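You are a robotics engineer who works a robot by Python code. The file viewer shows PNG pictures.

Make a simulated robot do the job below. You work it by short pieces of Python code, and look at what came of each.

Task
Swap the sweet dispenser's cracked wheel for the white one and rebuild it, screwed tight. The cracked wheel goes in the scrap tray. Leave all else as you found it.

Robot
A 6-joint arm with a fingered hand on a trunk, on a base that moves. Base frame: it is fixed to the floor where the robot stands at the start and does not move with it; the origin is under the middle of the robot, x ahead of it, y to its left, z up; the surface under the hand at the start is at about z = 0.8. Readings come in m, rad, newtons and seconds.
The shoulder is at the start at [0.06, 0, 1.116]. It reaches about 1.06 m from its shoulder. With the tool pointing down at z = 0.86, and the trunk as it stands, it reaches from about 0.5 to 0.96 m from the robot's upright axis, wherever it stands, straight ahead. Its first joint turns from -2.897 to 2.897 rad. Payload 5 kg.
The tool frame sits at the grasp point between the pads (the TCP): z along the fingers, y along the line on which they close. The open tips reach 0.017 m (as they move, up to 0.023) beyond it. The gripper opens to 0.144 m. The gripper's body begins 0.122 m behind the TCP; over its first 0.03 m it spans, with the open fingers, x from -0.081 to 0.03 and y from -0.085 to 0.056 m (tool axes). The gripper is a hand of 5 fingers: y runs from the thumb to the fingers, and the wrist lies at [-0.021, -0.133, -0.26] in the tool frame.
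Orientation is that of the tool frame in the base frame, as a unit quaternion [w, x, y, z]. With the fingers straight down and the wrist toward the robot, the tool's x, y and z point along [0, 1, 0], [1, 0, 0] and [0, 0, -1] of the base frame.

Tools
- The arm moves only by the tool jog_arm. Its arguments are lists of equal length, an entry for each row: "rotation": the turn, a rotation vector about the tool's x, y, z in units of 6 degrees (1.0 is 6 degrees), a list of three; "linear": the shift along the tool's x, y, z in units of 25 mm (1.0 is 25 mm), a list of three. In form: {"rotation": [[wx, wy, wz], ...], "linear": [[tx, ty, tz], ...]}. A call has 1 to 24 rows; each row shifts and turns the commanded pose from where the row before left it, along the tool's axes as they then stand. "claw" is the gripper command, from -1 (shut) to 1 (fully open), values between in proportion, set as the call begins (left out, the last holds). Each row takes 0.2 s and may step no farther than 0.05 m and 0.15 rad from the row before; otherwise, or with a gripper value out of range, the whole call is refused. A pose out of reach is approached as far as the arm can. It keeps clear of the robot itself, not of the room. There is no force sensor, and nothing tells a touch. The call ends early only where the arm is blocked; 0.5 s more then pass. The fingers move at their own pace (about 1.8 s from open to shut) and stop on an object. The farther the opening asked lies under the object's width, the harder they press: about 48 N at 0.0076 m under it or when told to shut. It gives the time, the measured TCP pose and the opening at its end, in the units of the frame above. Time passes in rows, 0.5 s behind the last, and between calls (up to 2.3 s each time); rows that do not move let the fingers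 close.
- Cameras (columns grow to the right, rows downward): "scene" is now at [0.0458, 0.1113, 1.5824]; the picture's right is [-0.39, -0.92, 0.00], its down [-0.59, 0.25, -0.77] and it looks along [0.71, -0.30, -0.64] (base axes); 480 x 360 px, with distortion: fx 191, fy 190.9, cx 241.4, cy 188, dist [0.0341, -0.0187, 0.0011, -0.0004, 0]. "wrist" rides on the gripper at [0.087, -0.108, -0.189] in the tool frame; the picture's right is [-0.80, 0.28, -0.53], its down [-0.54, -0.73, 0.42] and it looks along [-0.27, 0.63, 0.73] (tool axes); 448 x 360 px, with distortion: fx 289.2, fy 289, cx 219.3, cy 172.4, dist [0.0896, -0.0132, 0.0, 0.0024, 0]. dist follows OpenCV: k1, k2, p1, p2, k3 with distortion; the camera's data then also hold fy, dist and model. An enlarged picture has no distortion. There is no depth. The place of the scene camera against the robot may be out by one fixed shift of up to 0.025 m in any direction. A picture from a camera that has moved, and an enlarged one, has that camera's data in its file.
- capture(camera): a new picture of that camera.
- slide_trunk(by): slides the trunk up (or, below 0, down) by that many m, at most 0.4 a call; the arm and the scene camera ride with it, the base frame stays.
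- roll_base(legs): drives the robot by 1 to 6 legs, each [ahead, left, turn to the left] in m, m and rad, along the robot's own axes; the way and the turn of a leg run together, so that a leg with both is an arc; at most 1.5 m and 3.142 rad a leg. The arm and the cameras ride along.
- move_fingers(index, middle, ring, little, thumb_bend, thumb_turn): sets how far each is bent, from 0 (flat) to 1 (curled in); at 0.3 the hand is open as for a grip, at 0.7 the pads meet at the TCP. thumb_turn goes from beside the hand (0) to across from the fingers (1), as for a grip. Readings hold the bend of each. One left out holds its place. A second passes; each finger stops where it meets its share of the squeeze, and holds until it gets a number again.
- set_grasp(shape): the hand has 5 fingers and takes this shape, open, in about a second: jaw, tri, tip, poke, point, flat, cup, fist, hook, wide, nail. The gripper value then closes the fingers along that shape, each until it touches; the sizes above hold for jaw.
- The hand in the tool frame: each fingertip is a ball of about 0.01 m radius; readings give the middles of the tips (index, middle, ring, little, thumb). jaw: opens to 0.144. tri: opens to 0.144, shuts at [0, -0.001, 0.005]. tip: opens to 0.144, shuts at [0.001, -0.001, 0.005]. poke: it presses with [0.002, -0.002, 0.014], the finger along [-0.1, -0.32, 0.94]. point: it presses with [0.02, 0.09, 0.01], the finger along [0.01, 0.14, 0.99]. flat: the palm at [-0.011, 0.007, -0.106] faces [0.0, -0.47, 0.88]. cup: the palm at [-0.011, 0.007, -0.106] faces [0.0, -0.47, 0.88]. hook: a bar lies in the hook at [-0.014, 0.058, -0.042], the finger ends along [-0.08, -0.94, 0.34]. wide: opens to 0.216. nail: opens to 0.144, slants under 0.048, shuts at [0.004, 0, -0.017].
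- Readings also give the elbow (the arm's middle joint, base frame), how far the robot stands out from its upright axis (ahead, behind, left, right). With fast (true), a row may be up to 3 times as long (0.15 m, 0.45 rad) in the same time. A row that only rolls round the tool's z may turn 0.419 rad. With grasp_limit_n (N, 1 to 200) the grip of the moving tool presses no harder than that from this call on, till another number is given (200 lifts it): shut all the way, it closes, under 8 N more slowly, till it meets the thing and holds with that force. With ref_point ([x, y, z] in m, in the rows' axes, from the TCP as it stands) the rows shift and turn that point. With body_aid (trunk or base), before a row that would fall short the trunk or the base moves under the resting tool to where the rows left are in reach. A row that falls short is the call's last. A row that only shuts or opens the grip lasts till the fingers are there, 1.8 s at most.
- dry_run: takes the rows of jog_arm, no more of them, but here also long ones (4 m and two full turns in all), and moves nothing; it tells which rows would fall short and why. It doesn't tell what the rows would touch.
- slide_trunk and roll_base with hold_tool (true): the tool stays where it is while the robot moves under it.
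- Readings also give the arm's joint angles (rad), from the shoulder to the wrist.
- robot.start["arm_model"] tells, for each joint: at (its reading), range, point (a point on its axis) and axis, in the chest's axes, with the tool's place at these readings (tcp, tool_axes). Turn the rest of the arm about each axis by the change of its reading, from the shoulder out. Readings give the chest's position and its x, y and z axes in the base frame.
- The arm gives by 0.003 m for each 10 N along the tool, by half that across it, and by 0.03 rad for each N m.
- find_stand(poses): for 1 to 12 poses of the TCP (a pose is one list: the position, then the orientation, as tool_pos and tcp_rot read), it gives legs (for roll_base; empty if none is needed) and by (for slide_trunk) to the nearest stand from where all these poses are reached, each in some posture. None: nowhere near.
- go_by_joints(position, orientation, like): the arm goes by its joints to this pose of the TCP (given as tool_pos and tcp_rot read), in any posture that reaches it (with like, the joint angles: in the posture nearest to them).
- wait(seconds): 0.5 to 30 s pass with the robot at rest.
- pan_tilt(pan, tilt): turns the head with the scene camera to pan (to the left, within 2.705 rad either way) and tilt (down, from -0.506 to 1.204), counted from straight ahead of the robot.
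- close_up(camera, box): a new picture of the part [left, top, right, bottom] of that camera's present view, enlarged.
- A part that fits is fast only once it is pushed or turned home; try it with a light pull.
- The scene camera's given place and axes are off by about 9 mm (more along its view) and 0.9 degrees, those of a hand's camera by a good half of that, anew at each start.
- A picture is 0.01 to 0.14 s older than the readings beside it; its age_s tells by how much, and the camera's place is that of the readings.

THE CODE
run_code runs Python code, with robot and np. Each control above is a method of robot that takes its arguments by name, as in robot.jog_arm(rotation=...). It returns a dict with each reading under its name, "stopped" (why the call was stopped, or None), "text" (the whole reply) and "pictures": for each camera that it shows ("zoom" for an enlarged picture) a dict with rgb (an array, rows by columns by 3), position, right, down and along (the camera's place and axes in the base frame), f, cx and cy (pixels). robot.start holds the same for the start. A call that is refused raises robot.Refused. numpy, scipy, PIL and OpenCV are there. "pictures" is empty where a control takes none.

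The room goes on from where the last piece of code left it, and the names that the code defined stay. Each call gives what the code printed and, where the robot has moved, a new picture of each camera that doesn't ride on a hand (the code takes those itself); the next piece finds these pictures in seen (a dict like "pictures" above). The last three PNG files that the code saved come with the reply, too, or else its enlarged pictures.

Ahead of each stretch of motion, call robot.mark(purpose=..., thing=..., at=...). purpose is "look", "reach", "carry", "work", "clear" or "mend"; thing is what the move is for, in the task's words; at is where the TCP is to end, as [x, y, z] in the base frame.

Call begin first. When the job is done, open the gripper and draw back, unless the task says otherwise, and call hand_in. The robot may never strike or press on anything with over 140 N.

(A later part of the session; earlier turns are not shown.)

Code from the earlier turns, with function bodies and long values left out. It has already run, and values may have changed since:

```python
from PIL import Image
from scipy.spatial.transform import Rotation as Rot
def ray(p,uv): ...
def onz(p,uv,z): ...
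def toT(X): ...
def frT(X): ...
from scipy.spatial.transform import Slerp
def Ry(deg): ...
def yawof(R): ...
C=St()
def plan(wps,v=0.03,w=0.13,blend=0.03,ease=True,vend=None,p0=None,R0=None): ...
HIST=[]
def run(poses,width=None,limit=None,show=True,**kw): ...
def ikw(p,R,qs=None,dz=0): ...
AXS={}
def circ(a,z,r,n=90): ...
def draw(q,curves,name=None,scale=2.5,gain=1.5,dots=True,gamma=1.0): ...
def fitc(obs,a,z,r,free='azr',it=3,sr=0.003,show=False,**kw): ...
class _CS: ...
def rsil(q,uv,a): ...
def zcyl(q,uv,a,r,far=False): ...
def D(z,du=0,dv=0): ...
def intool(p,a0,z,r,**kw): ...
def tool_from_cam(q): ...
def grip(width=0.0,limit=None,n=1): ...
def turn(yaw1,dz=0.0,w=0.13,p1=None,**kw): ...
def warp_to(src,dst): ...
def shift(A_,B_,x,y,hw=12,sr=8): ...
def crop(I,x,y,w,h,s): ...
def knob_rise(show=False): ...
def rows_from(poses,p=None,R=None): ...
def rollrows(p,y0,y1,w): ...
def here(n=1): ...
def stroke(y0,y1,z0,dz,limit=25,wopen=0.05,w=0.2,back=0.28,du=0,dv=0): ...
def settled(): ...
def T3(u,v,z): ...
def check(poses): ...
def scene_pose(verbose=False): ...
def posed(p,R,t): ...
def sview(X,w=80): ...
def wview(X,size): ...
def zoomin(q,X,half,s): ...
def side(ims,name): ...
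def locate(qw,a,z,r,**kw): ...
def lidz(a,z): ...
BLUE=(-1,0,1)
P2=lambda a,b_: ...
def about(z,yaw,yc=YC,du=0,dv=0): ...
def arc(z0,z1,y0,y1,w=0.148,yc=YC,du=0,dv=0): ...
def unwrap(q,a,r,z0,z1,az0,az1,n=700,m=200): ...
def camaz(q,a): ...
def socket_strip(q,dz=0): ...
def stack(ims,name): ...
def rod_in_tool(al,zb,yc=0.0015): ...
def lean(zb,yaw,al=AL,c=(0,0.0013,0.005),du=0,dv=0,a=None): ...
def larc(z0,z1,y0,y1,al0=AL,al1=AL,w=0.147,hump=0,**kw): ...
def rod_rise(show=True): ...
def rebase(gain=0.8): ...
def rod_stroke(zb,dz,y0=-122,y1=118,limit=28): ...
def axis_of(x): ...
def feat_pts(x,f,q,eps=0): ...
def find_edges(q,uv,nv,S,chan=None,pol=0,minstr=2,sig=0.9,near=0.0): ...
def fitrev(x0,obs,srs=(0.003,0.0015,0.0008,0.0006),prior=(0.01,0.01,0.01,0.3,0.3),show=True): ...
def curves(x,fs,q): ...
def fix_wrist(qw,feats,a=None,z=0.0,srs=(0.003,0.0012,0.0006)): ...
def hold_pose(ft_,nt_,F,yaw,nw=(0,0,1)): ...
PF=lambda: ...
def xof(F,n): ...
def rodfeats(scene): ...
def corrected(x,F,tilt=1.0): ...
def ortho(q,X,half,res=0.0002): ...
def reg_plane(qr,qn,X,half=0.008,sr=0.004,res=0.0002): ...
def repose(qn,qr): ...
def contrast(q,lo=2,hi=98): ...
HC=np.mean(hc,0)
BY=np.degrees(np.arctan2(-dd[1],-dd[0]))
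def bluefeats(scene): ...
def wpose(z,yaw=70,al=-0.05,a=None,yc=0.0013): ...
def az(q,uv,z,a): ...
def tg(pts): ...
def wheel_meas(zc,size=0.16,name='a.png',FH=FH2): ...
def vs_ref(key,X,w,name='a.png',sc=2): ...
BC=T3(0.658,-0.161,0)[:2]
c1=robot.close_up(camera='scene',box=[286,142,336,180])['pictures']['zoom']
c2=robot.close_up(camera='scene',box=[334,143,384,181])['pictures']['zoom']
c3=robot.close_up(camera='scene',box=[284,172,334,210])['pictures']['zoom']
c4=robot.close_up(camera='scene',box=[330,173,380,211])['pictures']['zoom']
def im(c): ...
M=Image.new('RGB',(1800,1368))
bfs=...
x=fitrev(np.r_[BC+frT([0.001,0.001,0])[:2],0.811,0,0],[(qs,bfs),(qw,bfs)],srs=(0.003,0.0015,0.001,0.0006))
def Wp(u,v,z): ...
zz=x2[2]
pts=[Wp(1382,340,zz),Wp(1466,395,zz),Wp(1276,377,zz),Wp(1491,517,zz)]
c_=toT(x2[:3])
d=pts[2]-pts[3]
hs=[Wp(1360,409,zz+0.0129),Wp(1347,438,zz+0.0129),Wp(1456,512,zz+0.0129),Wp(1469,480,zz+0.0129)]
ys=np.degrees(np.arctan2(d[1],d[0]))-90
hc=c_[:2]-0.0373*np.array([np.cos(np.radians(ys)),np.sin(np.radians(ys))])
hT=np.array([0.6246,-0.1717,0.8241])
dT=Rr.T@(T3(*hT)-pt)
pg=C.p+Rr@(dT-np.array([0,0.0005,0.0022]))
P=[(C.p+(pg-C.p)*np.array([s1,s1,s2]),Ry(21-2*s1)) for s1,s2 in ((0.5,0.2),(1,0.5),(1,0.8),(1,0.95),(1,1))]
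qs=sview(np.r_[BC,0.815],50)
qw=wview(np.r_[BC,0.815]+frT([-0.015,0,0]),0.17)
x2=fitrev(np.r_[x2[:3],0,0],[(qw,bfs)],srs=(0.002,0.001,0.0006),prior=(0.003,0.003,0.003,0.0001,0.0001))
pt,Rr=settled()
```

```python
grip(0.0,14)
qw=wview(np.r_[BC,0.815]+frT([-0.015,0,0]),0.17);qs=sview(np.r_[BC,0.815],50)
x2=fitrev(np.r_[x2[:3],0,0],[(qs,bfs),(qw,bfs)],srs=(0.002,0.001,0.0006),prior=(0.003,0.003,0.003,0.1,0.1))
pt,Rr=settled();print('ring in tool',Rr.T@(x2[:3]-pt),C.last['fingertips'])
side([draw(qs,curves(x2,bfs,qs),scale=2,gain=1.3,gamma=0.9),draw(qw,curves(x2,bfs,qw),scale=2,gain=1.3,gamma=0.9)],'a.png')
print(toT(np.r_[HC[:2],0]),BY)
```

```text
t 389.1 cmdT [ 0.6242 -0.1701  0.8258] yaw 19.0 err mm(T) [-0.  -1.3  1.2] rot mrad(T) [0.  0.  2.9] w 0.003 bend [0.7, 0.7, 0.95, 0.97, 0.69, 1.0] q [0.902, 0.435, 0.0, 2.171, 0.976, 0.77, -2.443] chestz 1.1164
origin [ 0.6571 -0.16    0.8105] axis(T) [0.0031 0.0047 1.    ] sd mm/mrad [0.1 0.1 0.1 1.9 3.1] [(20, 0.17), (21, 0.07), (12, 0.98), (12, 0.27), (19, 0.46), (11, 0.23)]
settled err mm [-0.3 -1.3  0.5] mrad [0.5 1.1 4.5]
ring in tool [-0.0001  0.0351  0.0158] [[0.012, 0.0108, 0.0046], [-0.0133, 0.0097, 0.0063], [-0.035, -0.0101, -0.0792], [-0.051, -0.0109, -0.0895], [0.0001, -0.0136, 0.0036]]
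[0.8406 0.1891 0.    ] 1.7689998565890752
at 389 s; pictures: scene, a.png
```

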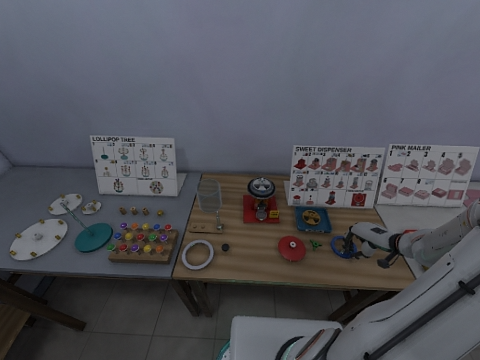

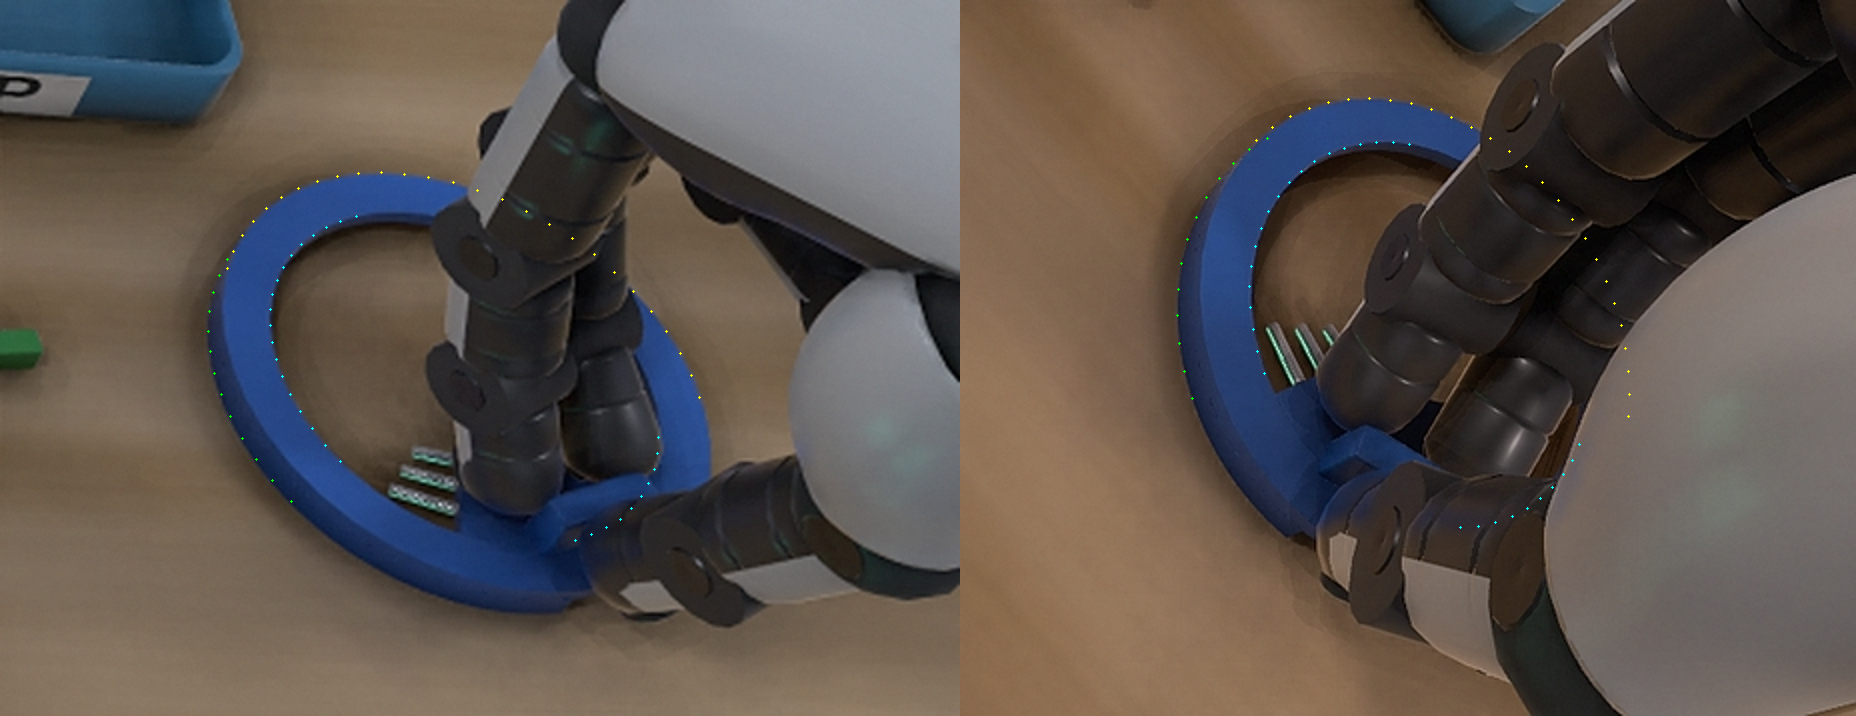

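```python
Rb=Ry(1.8);pe=D(0.997)-Rb@np.array([0,0.0351,0])
robot.mark(purpose='carry',thing='blue ring',at=list(map(float,np.r_[pe[:2],0.972])))
P=plan([(C.p+[0,0,0.06],Ry(19)),(T3(0.76,0.05,1.03),Ry(9)),(np.r_[pe[:2],1.05],Rb),(pe,Rb)],v=0.027,blend=0.025,p0=C.p+[0,0,0.005],R0=C.R)
P=[(C.p+[0,0,0.005],C.R.copy())]+P
check(P);qq=C.last['joint angles'];QQ=[]
for p_,R_ in P: qq,e=ikw(p_,R_,qq);QQ.append(qq)
print(np.round(np.array(QQ)[:,4:].T,2))
L_,W_=rows_from(P[:24]);dr=robot.dry_run(linear=L_,rotation=W_)['text'];print(dr[:200])
if dr.startswith('every') and np.abs(np.diff(np.array(QQ),axis=0)).max()<0.4:
    run(P);scene_pose()
    qs=sview(D(0.965),52); qw=wview(D(0.965,-0.01),0.17)
    side([draw(qs,[circ(AXS['D'],0.952,0.0458)],scale=2,gain=1.3,gamma=0.9),draw(qw,[circ(AXS['D'],0.952,0.0458)],scale=2,gain=1.3,gamma=0.9)],'a.png')
```

```text
rows 24 ik err 0.0000 lo [-0.13 -0.02  0.    1.91 -0.29  0.39 -2.43] hi [0.9  0.42 0.   2.25 0.98 0.82 0.17]
[[ 0.98  0.94  0.86  0.83  0.83  0.84  0.83  0.82  0.8   0.76  0.71  0.65  0.57  0.48  0.39  0.29  0.18  0.07 -0.05 -0.16 -0.25 -0.28 -0.29 -0.29]
 [ 0.77  0.78  0.81  0.82  0.8   0.76  0.73  0.7   0.67  0.63  0.61  0.58  0.56  0.55  0.53  0.51  0.49  0.49  0.49  0.51  0.52  0.48  0.42  0.39]
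 [-2.43 -2.39 -2.32 -2.25 -2.17 -2.09 -1.99 -1.89 -1.78 -1.66 -1.53 -1.38 -1.23 -1.08 -0.92 -0.75 -0.57 -0.4  -0.23 -0.08  0.05  0.11  0.15  0.17]]
every row is in reach
fingertips at the last pose, as now bent (base frame): [[0.864, -0.147, 0.991], [0.854, -0.17, 0.99], [0.828, -0.184, 1.075], [0.821, -0.198, 1.085], [0.836, -0.15, 0.992]]
t 395.0 cmdT [0.8429 0.1892 0.997 ] yaw 1.8 err mm(T) [-1.9 -0.1 -0.3] rot mrad(T) [-0.5 -4.4  1.4] w 0.0028 bend [0.7, 0.7, 1.0, 1.0, 0.69, 1.0] q [-0.129, 0.208, 0.0, 1.957, -0.281, 0.387, 0.154] chestz 1.1151
at 395 s; pictures: scene, a.png
```

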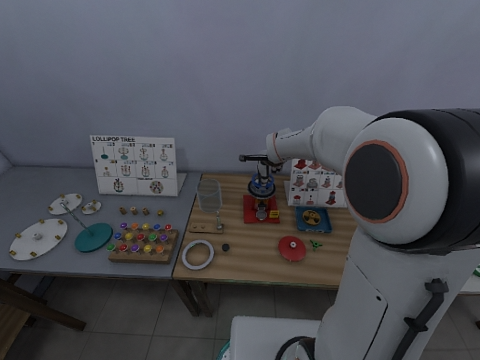

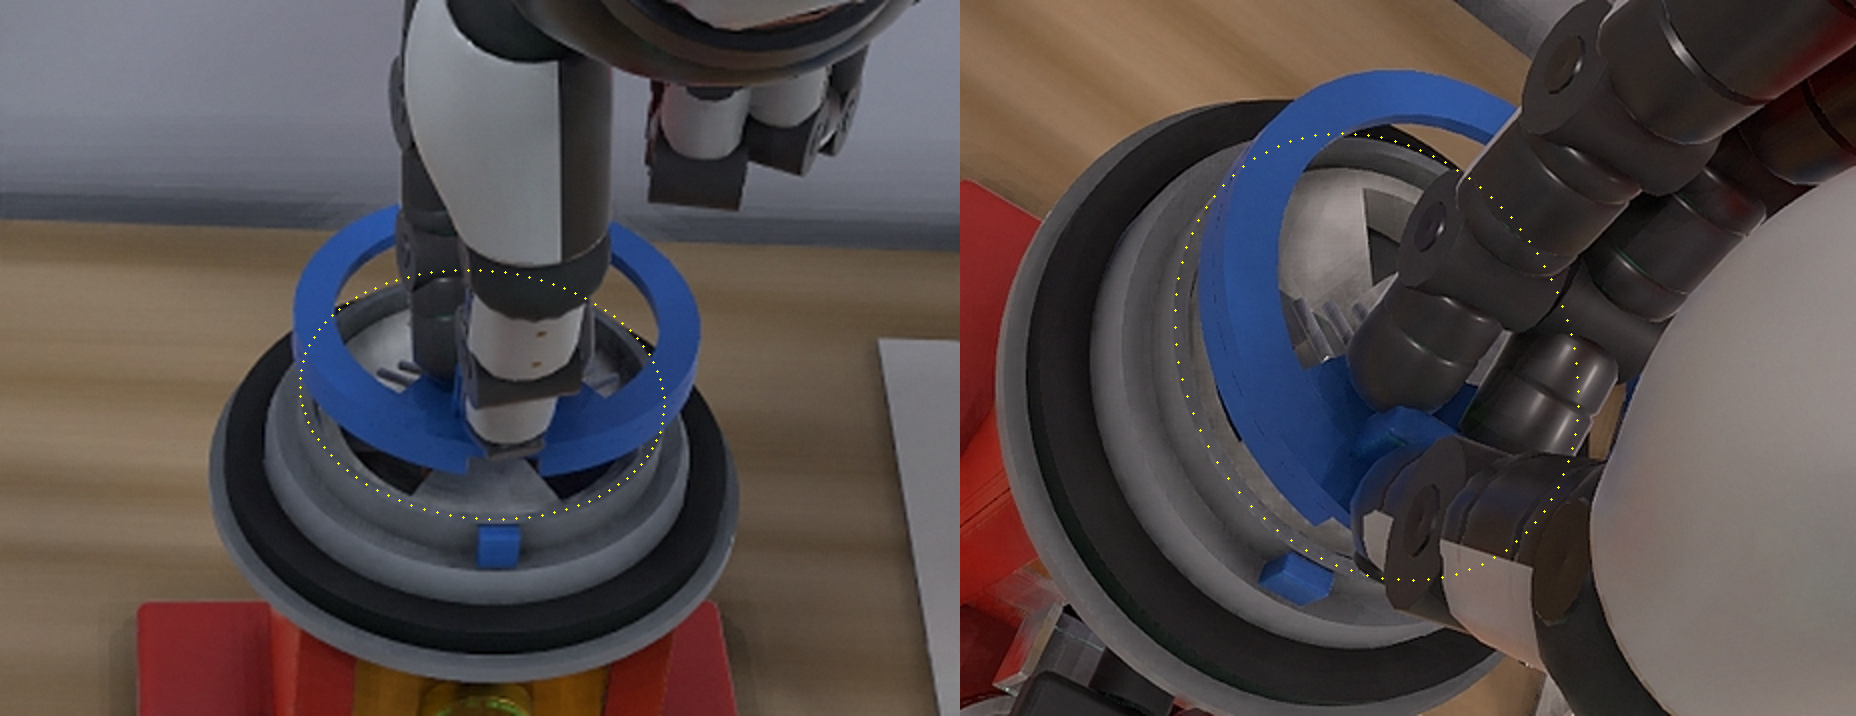

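```python
FG=[('c',0.952,0.0458,(-70,50),dict(chan=(1,1,1),minstr=2)),('c',0.943,0.0536,(-110,30),dict(chan=(1,1,1),minstr=2))]
def blue_meas(zc,name='a.png',srs=(0.003,0.0015,0.001,0.0006),FG=FG,x0=None):
    qs=sview(D(zc-0.01),48); qw=wview(D(zc-0.01,-0.01),0.16)
    qw=fix_wrist(qw,FG,srs=(0.0016,0.001,0.0006))
    x=fitrev(np.r_[D(zc),0,0] if x0 is None else x0,[(qs,bluefeats(True)),(qw,bluefeats(False))],srs=srs)
    print('ring off mm',np.round(toT(x[:3]-D(x[2]))*1e3,2),'z %.4f'%x[2])
    ref=[circ(AXS['D'],0.952,0.0458),circ(AXS['D'],0.943,0.0536)]
    side([draw(qs,curves(x,bluefeats(True),qs)+ref,scale=2,gain=1.3,gamma=0.9),draw(qw,curves(x,bluefeats(False),qw)+ref,scale=2,gain=1.3,gamma=0.9)],name)
    return x,qs,qw
x,qs,qw=blue_meas(0.979)
```

```text
wrist shift mm [-0.8 -0.6  0.1]
origin [0.8757 0.1886 0.9799] axis(T) [0.0608 0.0008 0.9981] sd mm/mrad [0.2 0.1 0.2 1.9 2.6] [(19, 0.15), (27, 0.42), (16, 0.99), (21, 0.28), (14, 0.26), (8, 0.31)]
ring off mm [-2.21 -1.62  0.  ] z 0.9799
at 395 s; pictures: a.png
```

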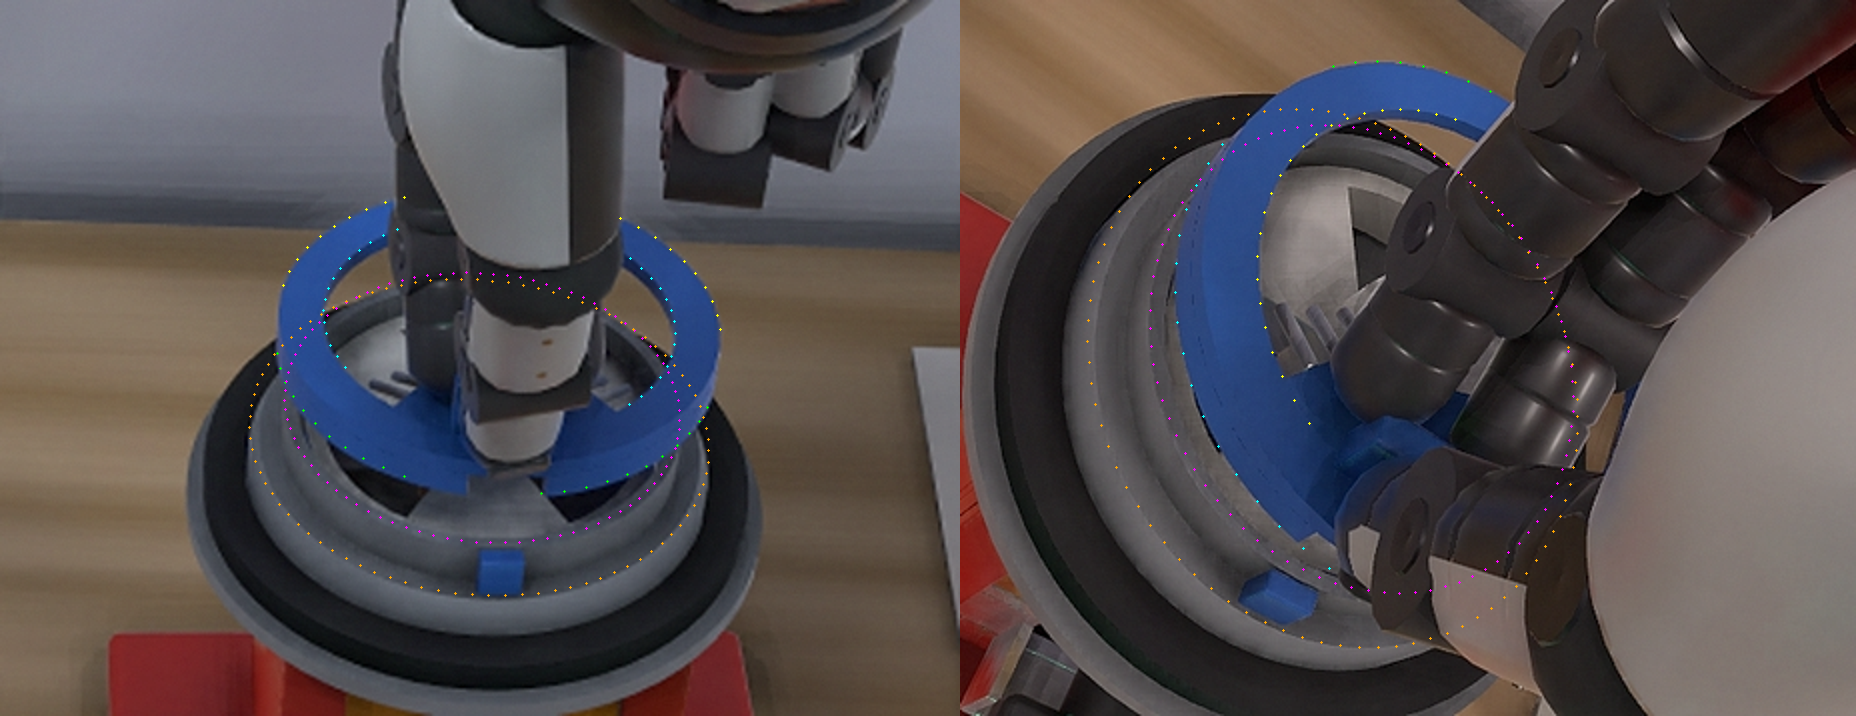

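```python
FG=[('c',0.952,0.0458,(-70,50),dict(chan=(1,1,1),minstr=2)),('c',0.952,0.043,[(-60,-25),(15,45),(-160,-120)],dict(chan=(1,1,1),minstr=2))]
x,qs,qw=blue_meas(0.979,FG=FG,x0=x,srs=(0.0015,0.001,0.0006))
for nm,(z_,r_,kw_) in dict(flange=(0.9255,0.068,{}),gasket=(0.928,0.064,dict(chan=(1,1,1),pol=1)),gin=(0.931,0.0536,dict(chan=(1,1,1),pol=-1))).items():
    xx,E_=fitc([(qs,(-100,100)),(qw,(-110,40))],AXS['D'],z_,r_,free='zr',sr=0.002,show=True,minstr=2,**kw_)
def ring_az(q,uv,x,s=-0.009):
    n=axis_of(x);o_,v_=ray(q,uv);P_=o_+v_*((x[:3]+s*n-o_)@n)/(v_@n);d=toT(P_-x[:3]-s*n);return np.degrees(np.arctan2(d[1],d[0]))%360,np.hypot(*d[:2])
print(ring_az(qs,(467/2,494/2),x),ring_az(qs,(548/2,496/2),x))
print(az(qs,(480/2,567/2),0.950,AXS['D']),az(qs,(524/2,567/2),0.950,AXS['D']))
```

```text
wrist shift mm [ 0.7 -0.6 -0.9]
origin [0.8776 0.1885 0.9783] axis(T) [0.0575 0.0014 0.9983] sd mm/mrad [0.2 0.1 0.2 1.9 2.4] [(19, 0.16), (26, 0.27), (14, 1.2), (21, 0.32), (14, 0.22), (8, 0.23)]
ring off mm [-0.29 -1.78  0.  ] z 0.9783
fit uv [0.8779 0.1903] z 0.9270 r 0.0674 n [29, 14] med px 0.50
fit uv [0.8779 0.1903] z 0.9258 r 0.0645 n [20, 23] med px 0.71
fit uv [0.8779 0.1903] z 0.9306 r 0.0540 n [40, 25] med px 0.56
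(np.float64(170.86438139612267), np.float64(0.051084695123868935)) (np.float64(190.8605462324417), np.float64(0.051081727696788135))
(178.1, 0.0517) (189.0, 0.0518)
at 395 s; pictures: a.png
```

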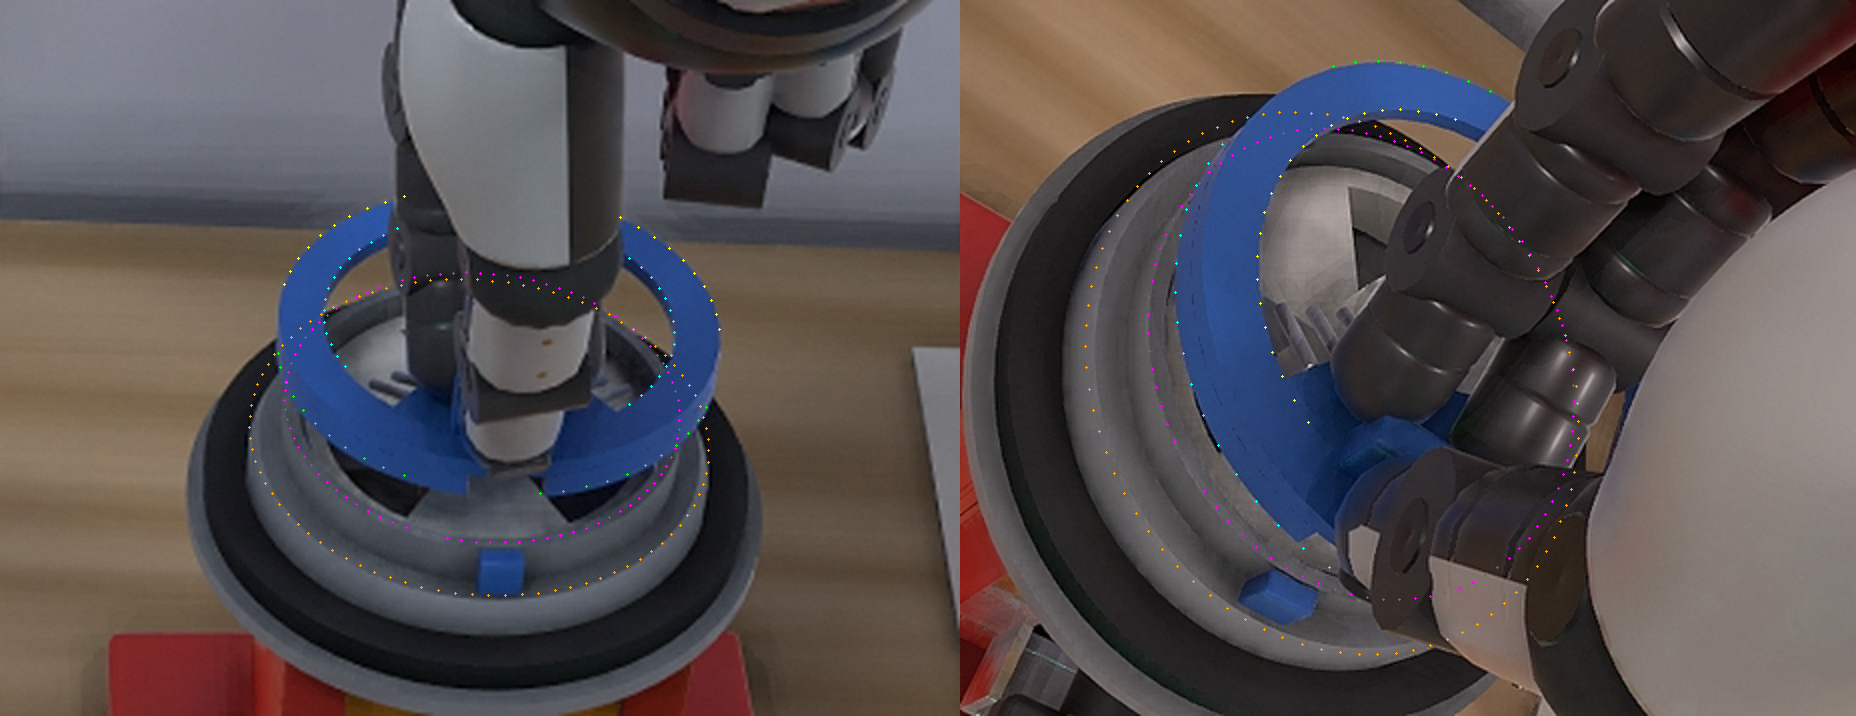

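```python
FG=[('c',0.952,0.0458,(-70,50),dict(chan=(1,1,1),minstr=2)),('c',0.9306,0.054,(-110,40),dict(chan=(1,1,1),pol=-1,minstr=2))]
xm=x.copy();xm[:3]+=frT([-0.001,0,0.0008])
p_,R_=corrected(xm,D(0.9638))
dR=Rot.from_rotvec([0,0,np.radians(1.3)]).as_matrix();p_=D(0.9638)+dR@(p_-D(0.9638));R_=dR@R_
print(toT(p_))
sl=Slerp([0,1],Rot.from_matrix([C.R,R_]))
run([(C.p+(p_-C.p)*np.array([a,a,b_]),sl(a).as_matrix()) for a,b_ in ((0.6,0.3),(1,0.7),(1,0.93),(1,1))])
x,qs,qw=blue_meas(0.9638,FG=FG,srs=(0.002,0.001,0.0006));settled()
```

```text
[0.8432 0.1901 0.9797]
t 396.2 cmdT [0.8432 0.1901 0.9797] yaw 3.1 err mm(T) [-0.  -1.   3.5] rot mrad(T) [-1.8 -9.2 -0.2] w 0.0029 bend [0.7, 0.7, 1.0, 1.0, 0.69, 1.0] q [-0.126, 0.204, 0.0, 2.025, -0.304, 0.239, 0.234] chestz 1.1165
wrist shift mm [ 0.3 -0.1  0.6]
origin [0.8783 0.1878 0.9685] axis(T) [-0.0281  0.0204  0.9994] sd mm/mrad [0.3 0.2 0.3 2.3 1.8] [(18, 0.15), (27, 0.19), (21, 0.14), (12, 0.8), 0, (8, 0.25)]
ring off mm [ 0.4  -2.44  0.  ] z 0.9685
settled err mm [-0.5 -2.3  3.3] mrad [-1.9 -8.9  0.9]
at 396 s; pictures: scene, a.png
```

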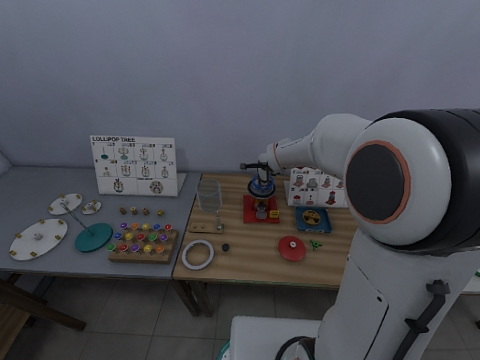

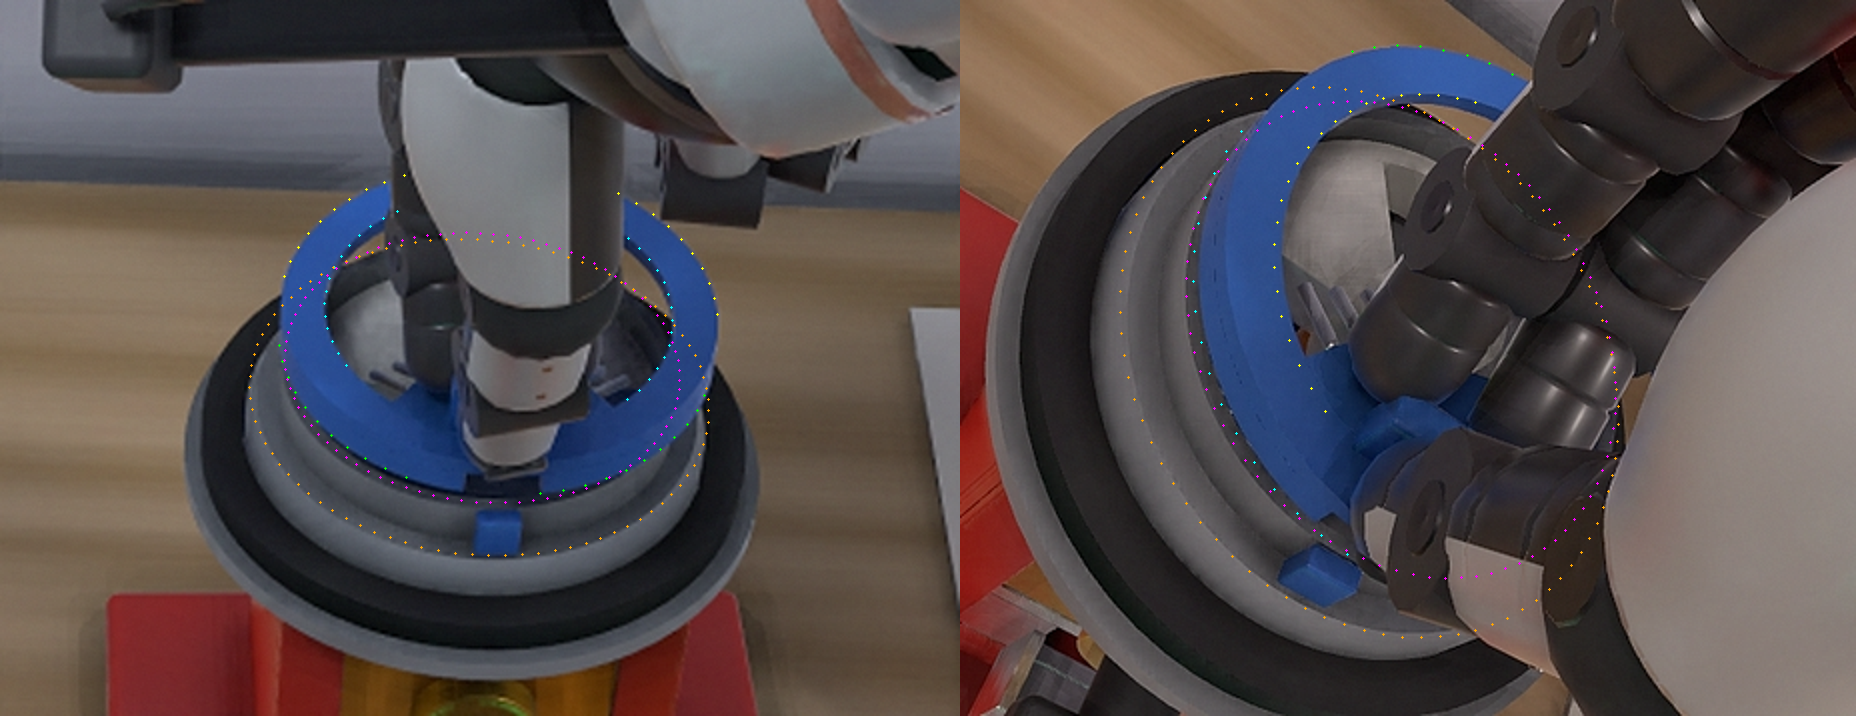

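```python
for h in HIST:
    if 328<h[2]['t']<342: 
        print(h[2]['t'],toT(h[0]),round(yawof(h[1]),1),np.round(toT(h[1][:,2]),3),np.round(toT(np.array(h[2]['tool_pos'])-h[0])*1e3,1),h[2]['width'],np.round(h[2]['fingertips'][:2],4).tolist())
pt,Rr=tool_from_cam(qw);print('shaft tip in tool',Rr.T@(D(0.987)-pt),C.last['fingertips'])
qz=wview(D(0.985),0.09);qz=repose(qz,qw)
sh=[circ(AXS['D'],z_,0.004,24) for z_ in (0.987,0.98,0.97)]
qs_=sview(D(0.985),30)
side([draw(qs_,sh,scale=2,gain=1.8,gamma=0.7),draw(qz,sh,scale=2,gain=1.8,gamma=0.7)],'a.png')
```

```text
328.5 [0.8394 0.1896 0.9712] 1.8 [ 0.  0. -1.] [ 0.4 -2.6  1. ] 0.0115 [[0.0119, 0.0163, 0.0066], [-0.0129, 0.0154, 0.0062]]
329.7 [0.8404 0.1896 0.9712] 1.8 [ 0.  0. -1.] [-0.  -2.7  0.8] 0.0007 [[0.0121, 0.0096, 0.0046], [-0.0129, 0.0099, 0.0056]]
330.9 [0.8404 0.1896 0.9762] 1.8 [ 0.  0. -1.] [ 0.6 -1.1 -0.6] 0.0 [[0.0124, 0.0092, 0.0048], [-0.0135, 0.0087, 0.0047]]
332.3 [0.8404 0.1896 0.9832] 1.8 [ 0.  0. -1.] [ 0.2 -0.2 -0.4] 0.0 [[0.0124, 0.0094, 0.0054], [-0.0135, 0.0087, 0.0047]]
337.6 [ 0.624 -0.175  0.84 ] 15.0 [ 0.  0. -1.] [ 0.8 -0.5  0.4] 0.0001 [[0.0128, 0.0096, 0.0052], [-0.0125, 0.0095, 0.0028]]
339.0 [ 0.624  -0.175   0.8262] 15.0 [ 0.  0. -1.] [ 0.5  0.1 -1.2] 0.0001 [[0.0128, 0.0096, 0.0052], [-0.0125, 0.0095, 0.0028]]
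340.5 [ 0.624  -0.175   0.8262] 15.0 [ 0.  0. -1.] [ 0.6  0.  -0.9] 0.0237 [[0.0122, 0.0235, 0.0046], [-0.0132, 0.0198, 0.0051]]
341.6 [ 0.6346 -0.1555  0.9078] 17.6 [ 0.  0. -1.] [-0.4  0.8  0. ] 0.021 [[0.0143, 0.0195, 0.0056], [-0.0132, 0.0198, 0.0051]]
shaft tip in tool [ 0.0007  0.0352 -0.0011] [[0.0121, 0.0099, 0.0063], [-0.0128, 0.0101, 0.0055], [-0.0359, -0.0073, -0.0932], [-0.052, -0.0083, -0.1006], [-0.0004, -0.013, 0.0036]]
at 396 s; pictures: a.png
```

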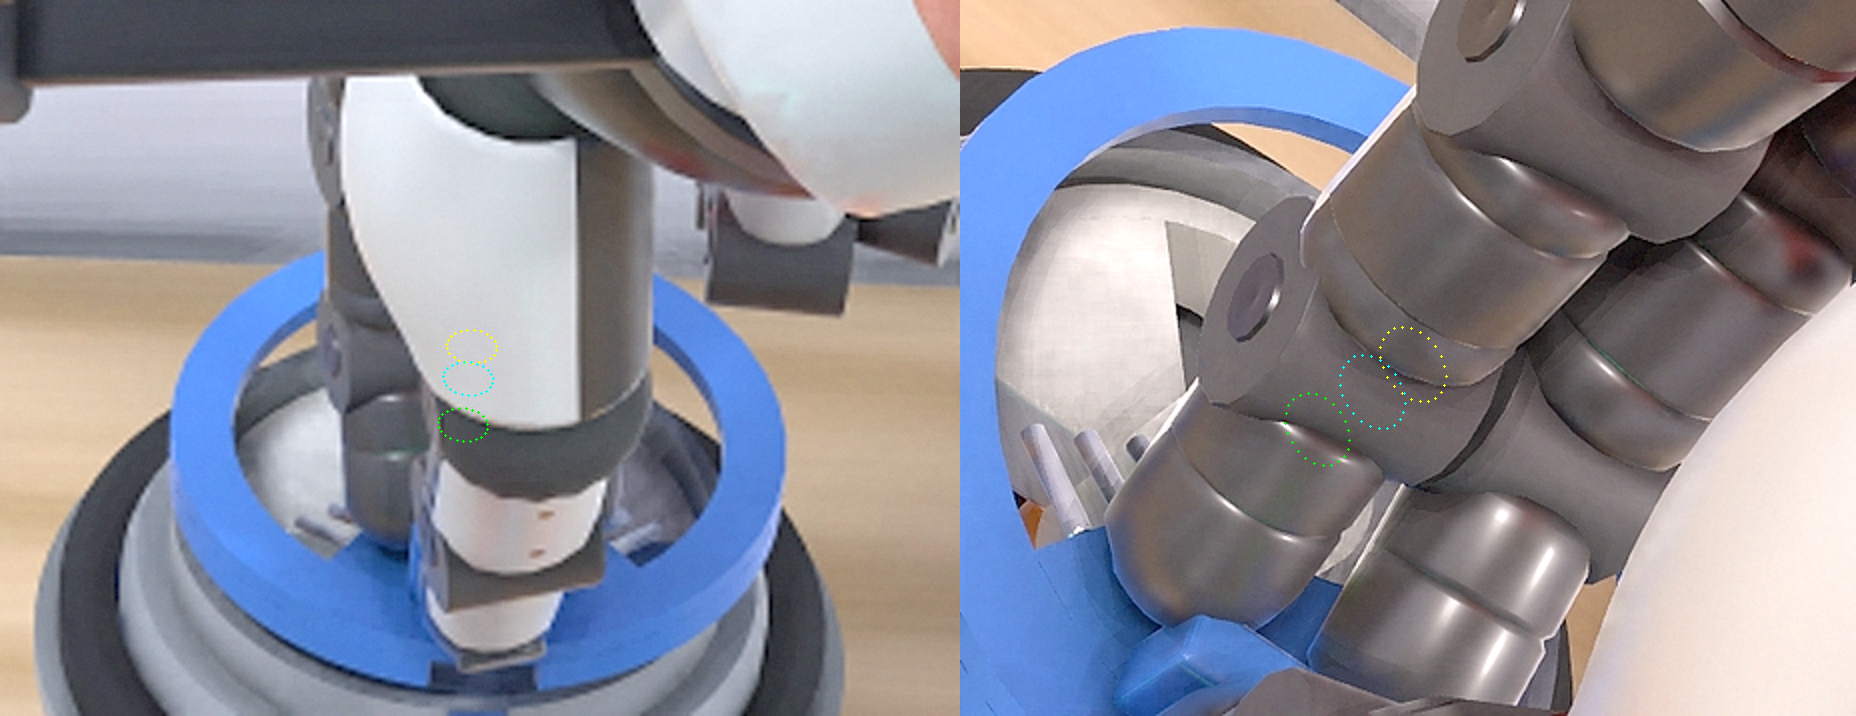

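```python
robot.mark(purpose='mend',thing='blue ring',at=list(map(float,C.p+[0,0,0.006])))
run([(C.p+[0,0,0.006],C.R.copy())])
def ring_in_tool(x0,name='a.png'):
    x,qs,qw=blue_meas(x0[2],FG=FG,srs=(0.003,0.0015,0.001,0.0006),x0=x0,name=name)
    pt,Rr=tool_from_cam(qw);print('ring in tool',np.round(Rr.T@(x[:3]-pt),4),'shaft tip',np.round(Rr.T@(D(0.987)-pt),4),'hand err',np.round(toT(pt-C.p)*1e3,1),C.last['fingertips'][:2],C.last['fingertips'][4],C.last['bend'])
    return x,qs,qw
x,qs,qw=ring_in_tool(np.r_[D(0.970),0,0],'b.png')
r=robot.move_fingers(index=0.708,middle=0.692);C.last={**C.last,**{k:v for k,v in r.items() if k!='pictures'}};print(r['stopped'],r['width'])
x,qs,qw=ring_in_tool(np.r_[x[:3]+frT([0,0.003,0]),x[3:]])
```

```text
t 396.9 cmdT [0.8432 0.1901 0.9857] yaw 3.1 err mm(T) [ 0.9 -0.4 -0.8] rot mrad(T) [-1.  -0.3  2.6] w 0.0029 bend [0.69, 0.7, 1.0, 1.0, 0.69, 1.0] q [-0.127, 0.201, 0.0, 2.018, -0.286, 0.26, 0.206] chestz 1.1153
wrist shift mm [0.1 0.1 1.3]
origin [0.8795 0.1886 0.9684] axis(T) [-0.0209  0.0117  0.9997] sd mm/mrad [0.2 0.1 0.2 2.5 1.8] [(18, 0.27), (27, 0.25), (21, 0.45), (18, 0.47), (14, 0.1), (8, 0.07)]
ring off mm [ 1.51 -1.69  0.  ] z 0.9684
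ring in tool [-0.0024  0.0366  0.0203] shaft tip [-0.0006  0.0363  0.0016] hand err [-1.5 -1.4  0.9] [[0.0121, 0.0099, 0.0063], [-0.0128, 0.0101, 0.0055]] [0.0, -0.0116, 0.0037] [0.69, 0.7, 1.0, 1.0, 0.69, 1.0]
None 0.0099
wrist shift mm [ 0.  -0.4 -0.4]
origin [0.8769 0.1905 0.9684] axis(T) [0.1267 0.0688 0.9896] sd mm/mrad [0.2 0.1 0.3 1.9 2.1] [(18, 0.11), (28, 0.45), (21, 0.38), (20, 0.49), (14, 0.57), (8, 0.69)]
ring off mm [-1.02  0.19  0.  ] z 0.9684
ring in tool [-0.0002  0.0353  0.0188] shaft tip [-0.0005  0.0374  0.0003] hand err [-2.5 -1.4 -0.6] [[0.0092, 0.0151, 0.0076], [-0.0119, 0.0166, 0.0048]] [0.0003, -0.0082, 0.0032] [0.65, 0.67, 1.0, 1.0, 0.71, 1.0]
at 398 s; pictures: scene, b.png, a.png
```

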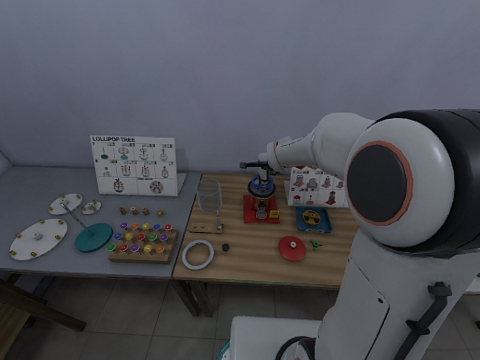

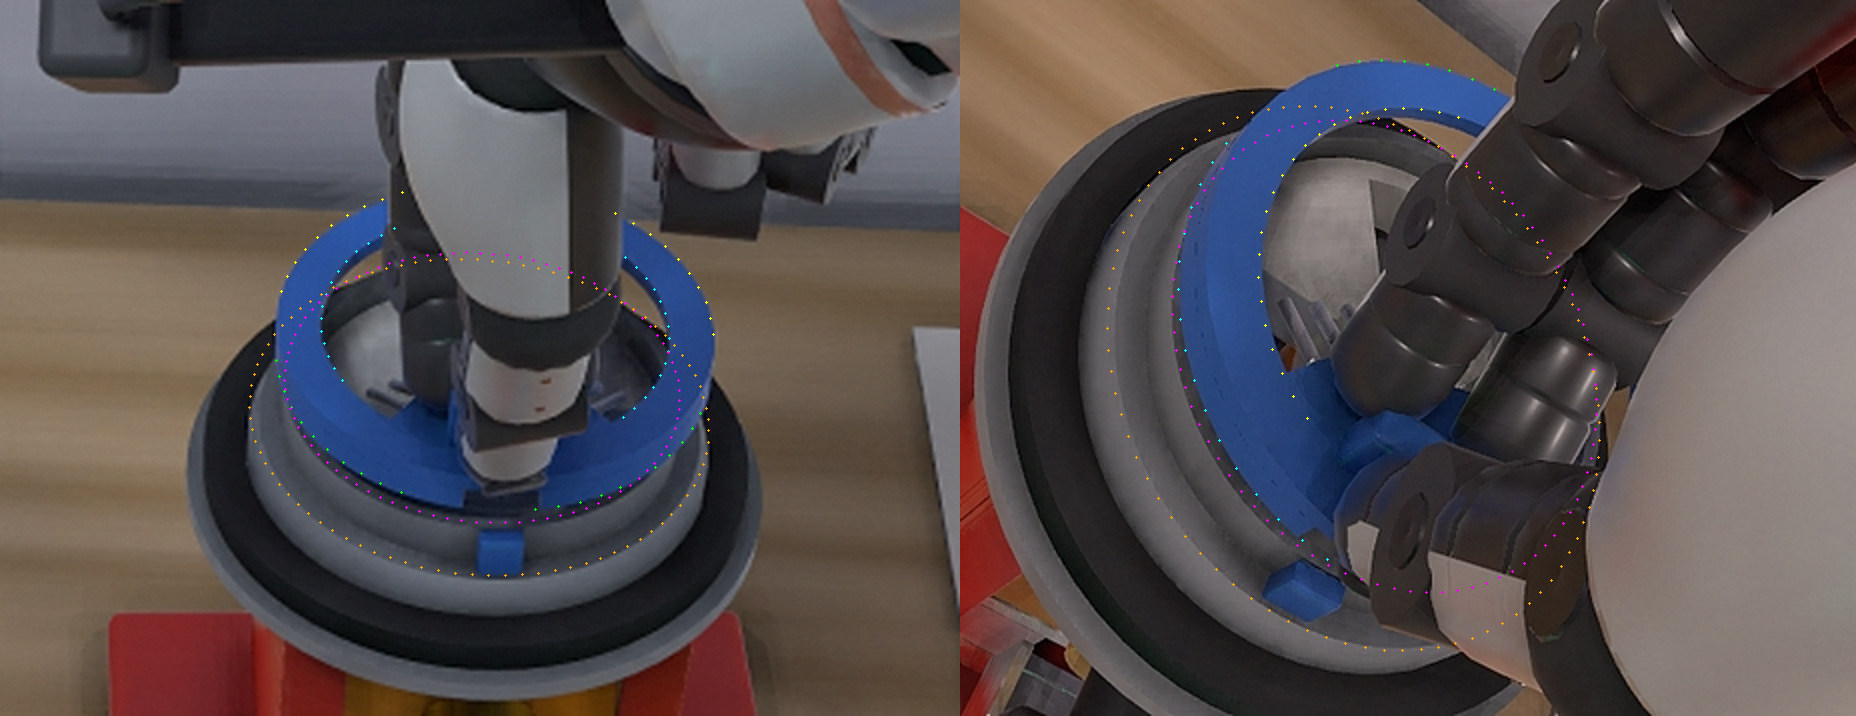

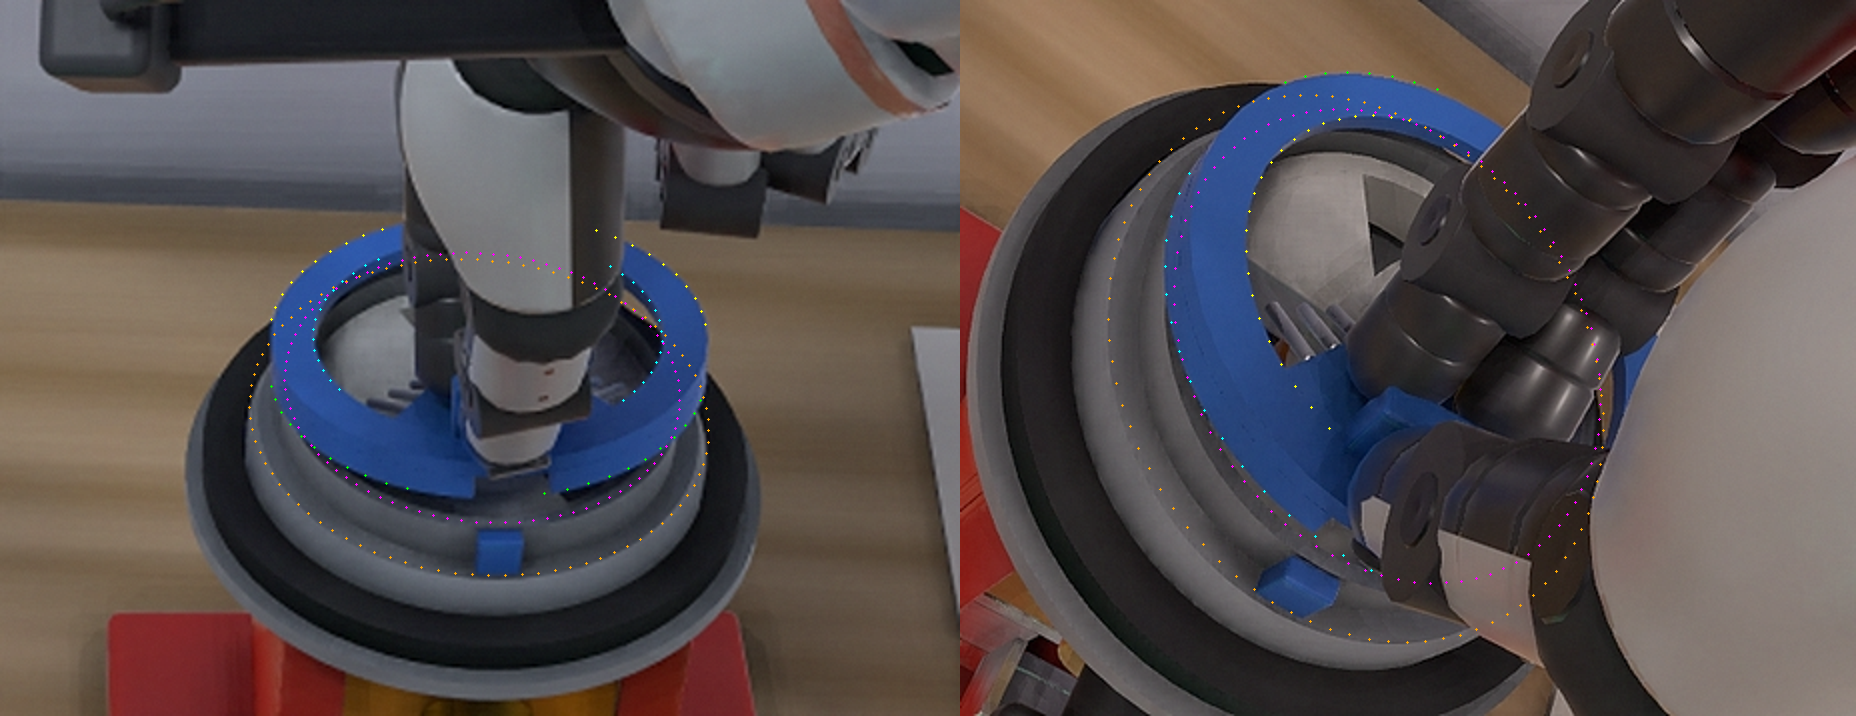

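```python
bw2=[('c',0,0.0398,[(-135,0)],dict(chan=BLUE,pol=1,minstr=4,step=4)),('c',-0.009,0.05,[(-72,38)],dict(chan=BLUE,pol=-1,minstr=4,step=4)),('c',0,0.05,[(-145,-88)],dict(chan=BLUE,pol=-1,minstr=4,step=4))]
bs2=[('c',0,0.05,[(92,150),(208,268)],dict(chan=BLUE,pol=-1,minstr=4,step=4)),('c',0,0.0398,[(50,135),(215,310)],dict(chan=BLUE,pol=1,minstr=4,step=4)),('c',-0.009,0.05,[(20,80),(-80,-12)],dict(chan=BLUE,pol=-1,minstr=4,step=4))]
qs=sview(D(0.96),40); qw0=wview(D(0.96,-0.005),0.14); qw=fix_wrist(qw0,FG,srs=(0.0016,0.001,0.0006))
xa=fitrev(x,[(qw,bw2)],srs=(0.0015,0.001,0.0006));pt,Rr=tool_from_cam(qw);print('wrist only: in tool',np.round(Rr.T@(xa[:3]-pt),4),np.round(Rr.T@axis_of(xa),3))
xb=fitrev(x,[(qs,bs2)],srs=(0.0015,0.001,0.0006),prior=(0.01,0.01,0.001,0.3,0.3))
xc=fitrev(x,[(qs,bs2),(qw,bw2)],srs=(0.0015,0.001,0.0006))
print(toT(np.array(C.last['tool_pos'])),toT(pt),toT(tool_from_cam(qw0)[0]))
ref=[circ(AXS['D'],0.952,0.0458),circ(AXS['D'],0.9306,0.054)]
side([draw(qs,curves(xc,bs2,qs)+ref,scale=2,gain=1.5,gamma=0.8),draw(qw,curves(xa,bw2,qw)+ref,scale=2,gain=1.5,gamma=0.8)],'a.png')
for be,ro in ((0.058,0),(0.12,0.03),(0.185,0.069),(0.185,0),(0.25,0.069)):
    R_=Rot.from_rotvec(frT([ro,-be,0])).as_matrix()@Ry(0);print(be,ro,np.round(ikw(T3(0.842,0.189,0.975),R_)[0],2),round(ikw(T3(0.842,0.189,0.975),R_)[1],4))
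```

```text
wrist shift mm [-1.1 -0.1  1.2]
origin [0.8744 0.1913 0.9721] axis(T) [0.1467 0.0817 0.9858] sd mm/mrad [0.5 0.4 1.  5.8 5.3] [(30, 0.26), (22, 0.27), (15, 0.22)]
wrist only: in tool [0.0005 0.0341 0.0166] [ 0.072  0.207 -0.976]
origin [0.8779 0.1902 0.9674] axis(T) [0.1195 0.0652 0.9907] sd mm/mrad [0.4 0.2 0.4 1.4 1.6] [(28, 0.16), (45, 0.45), (32, 0.14)]
origin [0.8771 0.1904 0.968 ] axis(T) [0.1228 0.0671 0.9902] sd mm/mrad [0.1 0.1 0.2 1.3 1.3] [(28, 0.14), (44, 0.4), (32, 0.34), (31, 0.69), (22, 0.7), (15, 0.52)]
[0.8407 0.1897 0.9857] [0.8395 0.189  0.9867] [0.8406 0.1891 0.9855]
0.058 0 [-0.14  0.22  0.    2.03 -0.51  0.25  0.49] 0.0
0.12 0.03 [-0.13  0.19  0.    2.09 -0.67  0.14  0.72] 0.0
0.185 0.069 [-0.11  0.18  0.    2.15  1.13 -0.05 -0.99] 0.0
0.185 0 [-0.15  0.18  0.    2.14 -1.63  0.13  1.67] 0.0
0.25 0.069 [-0.12  0.17  0.    2.2   0.4  -0.15 -0.19] 0.0
at 398 s; pictures: a.png
```

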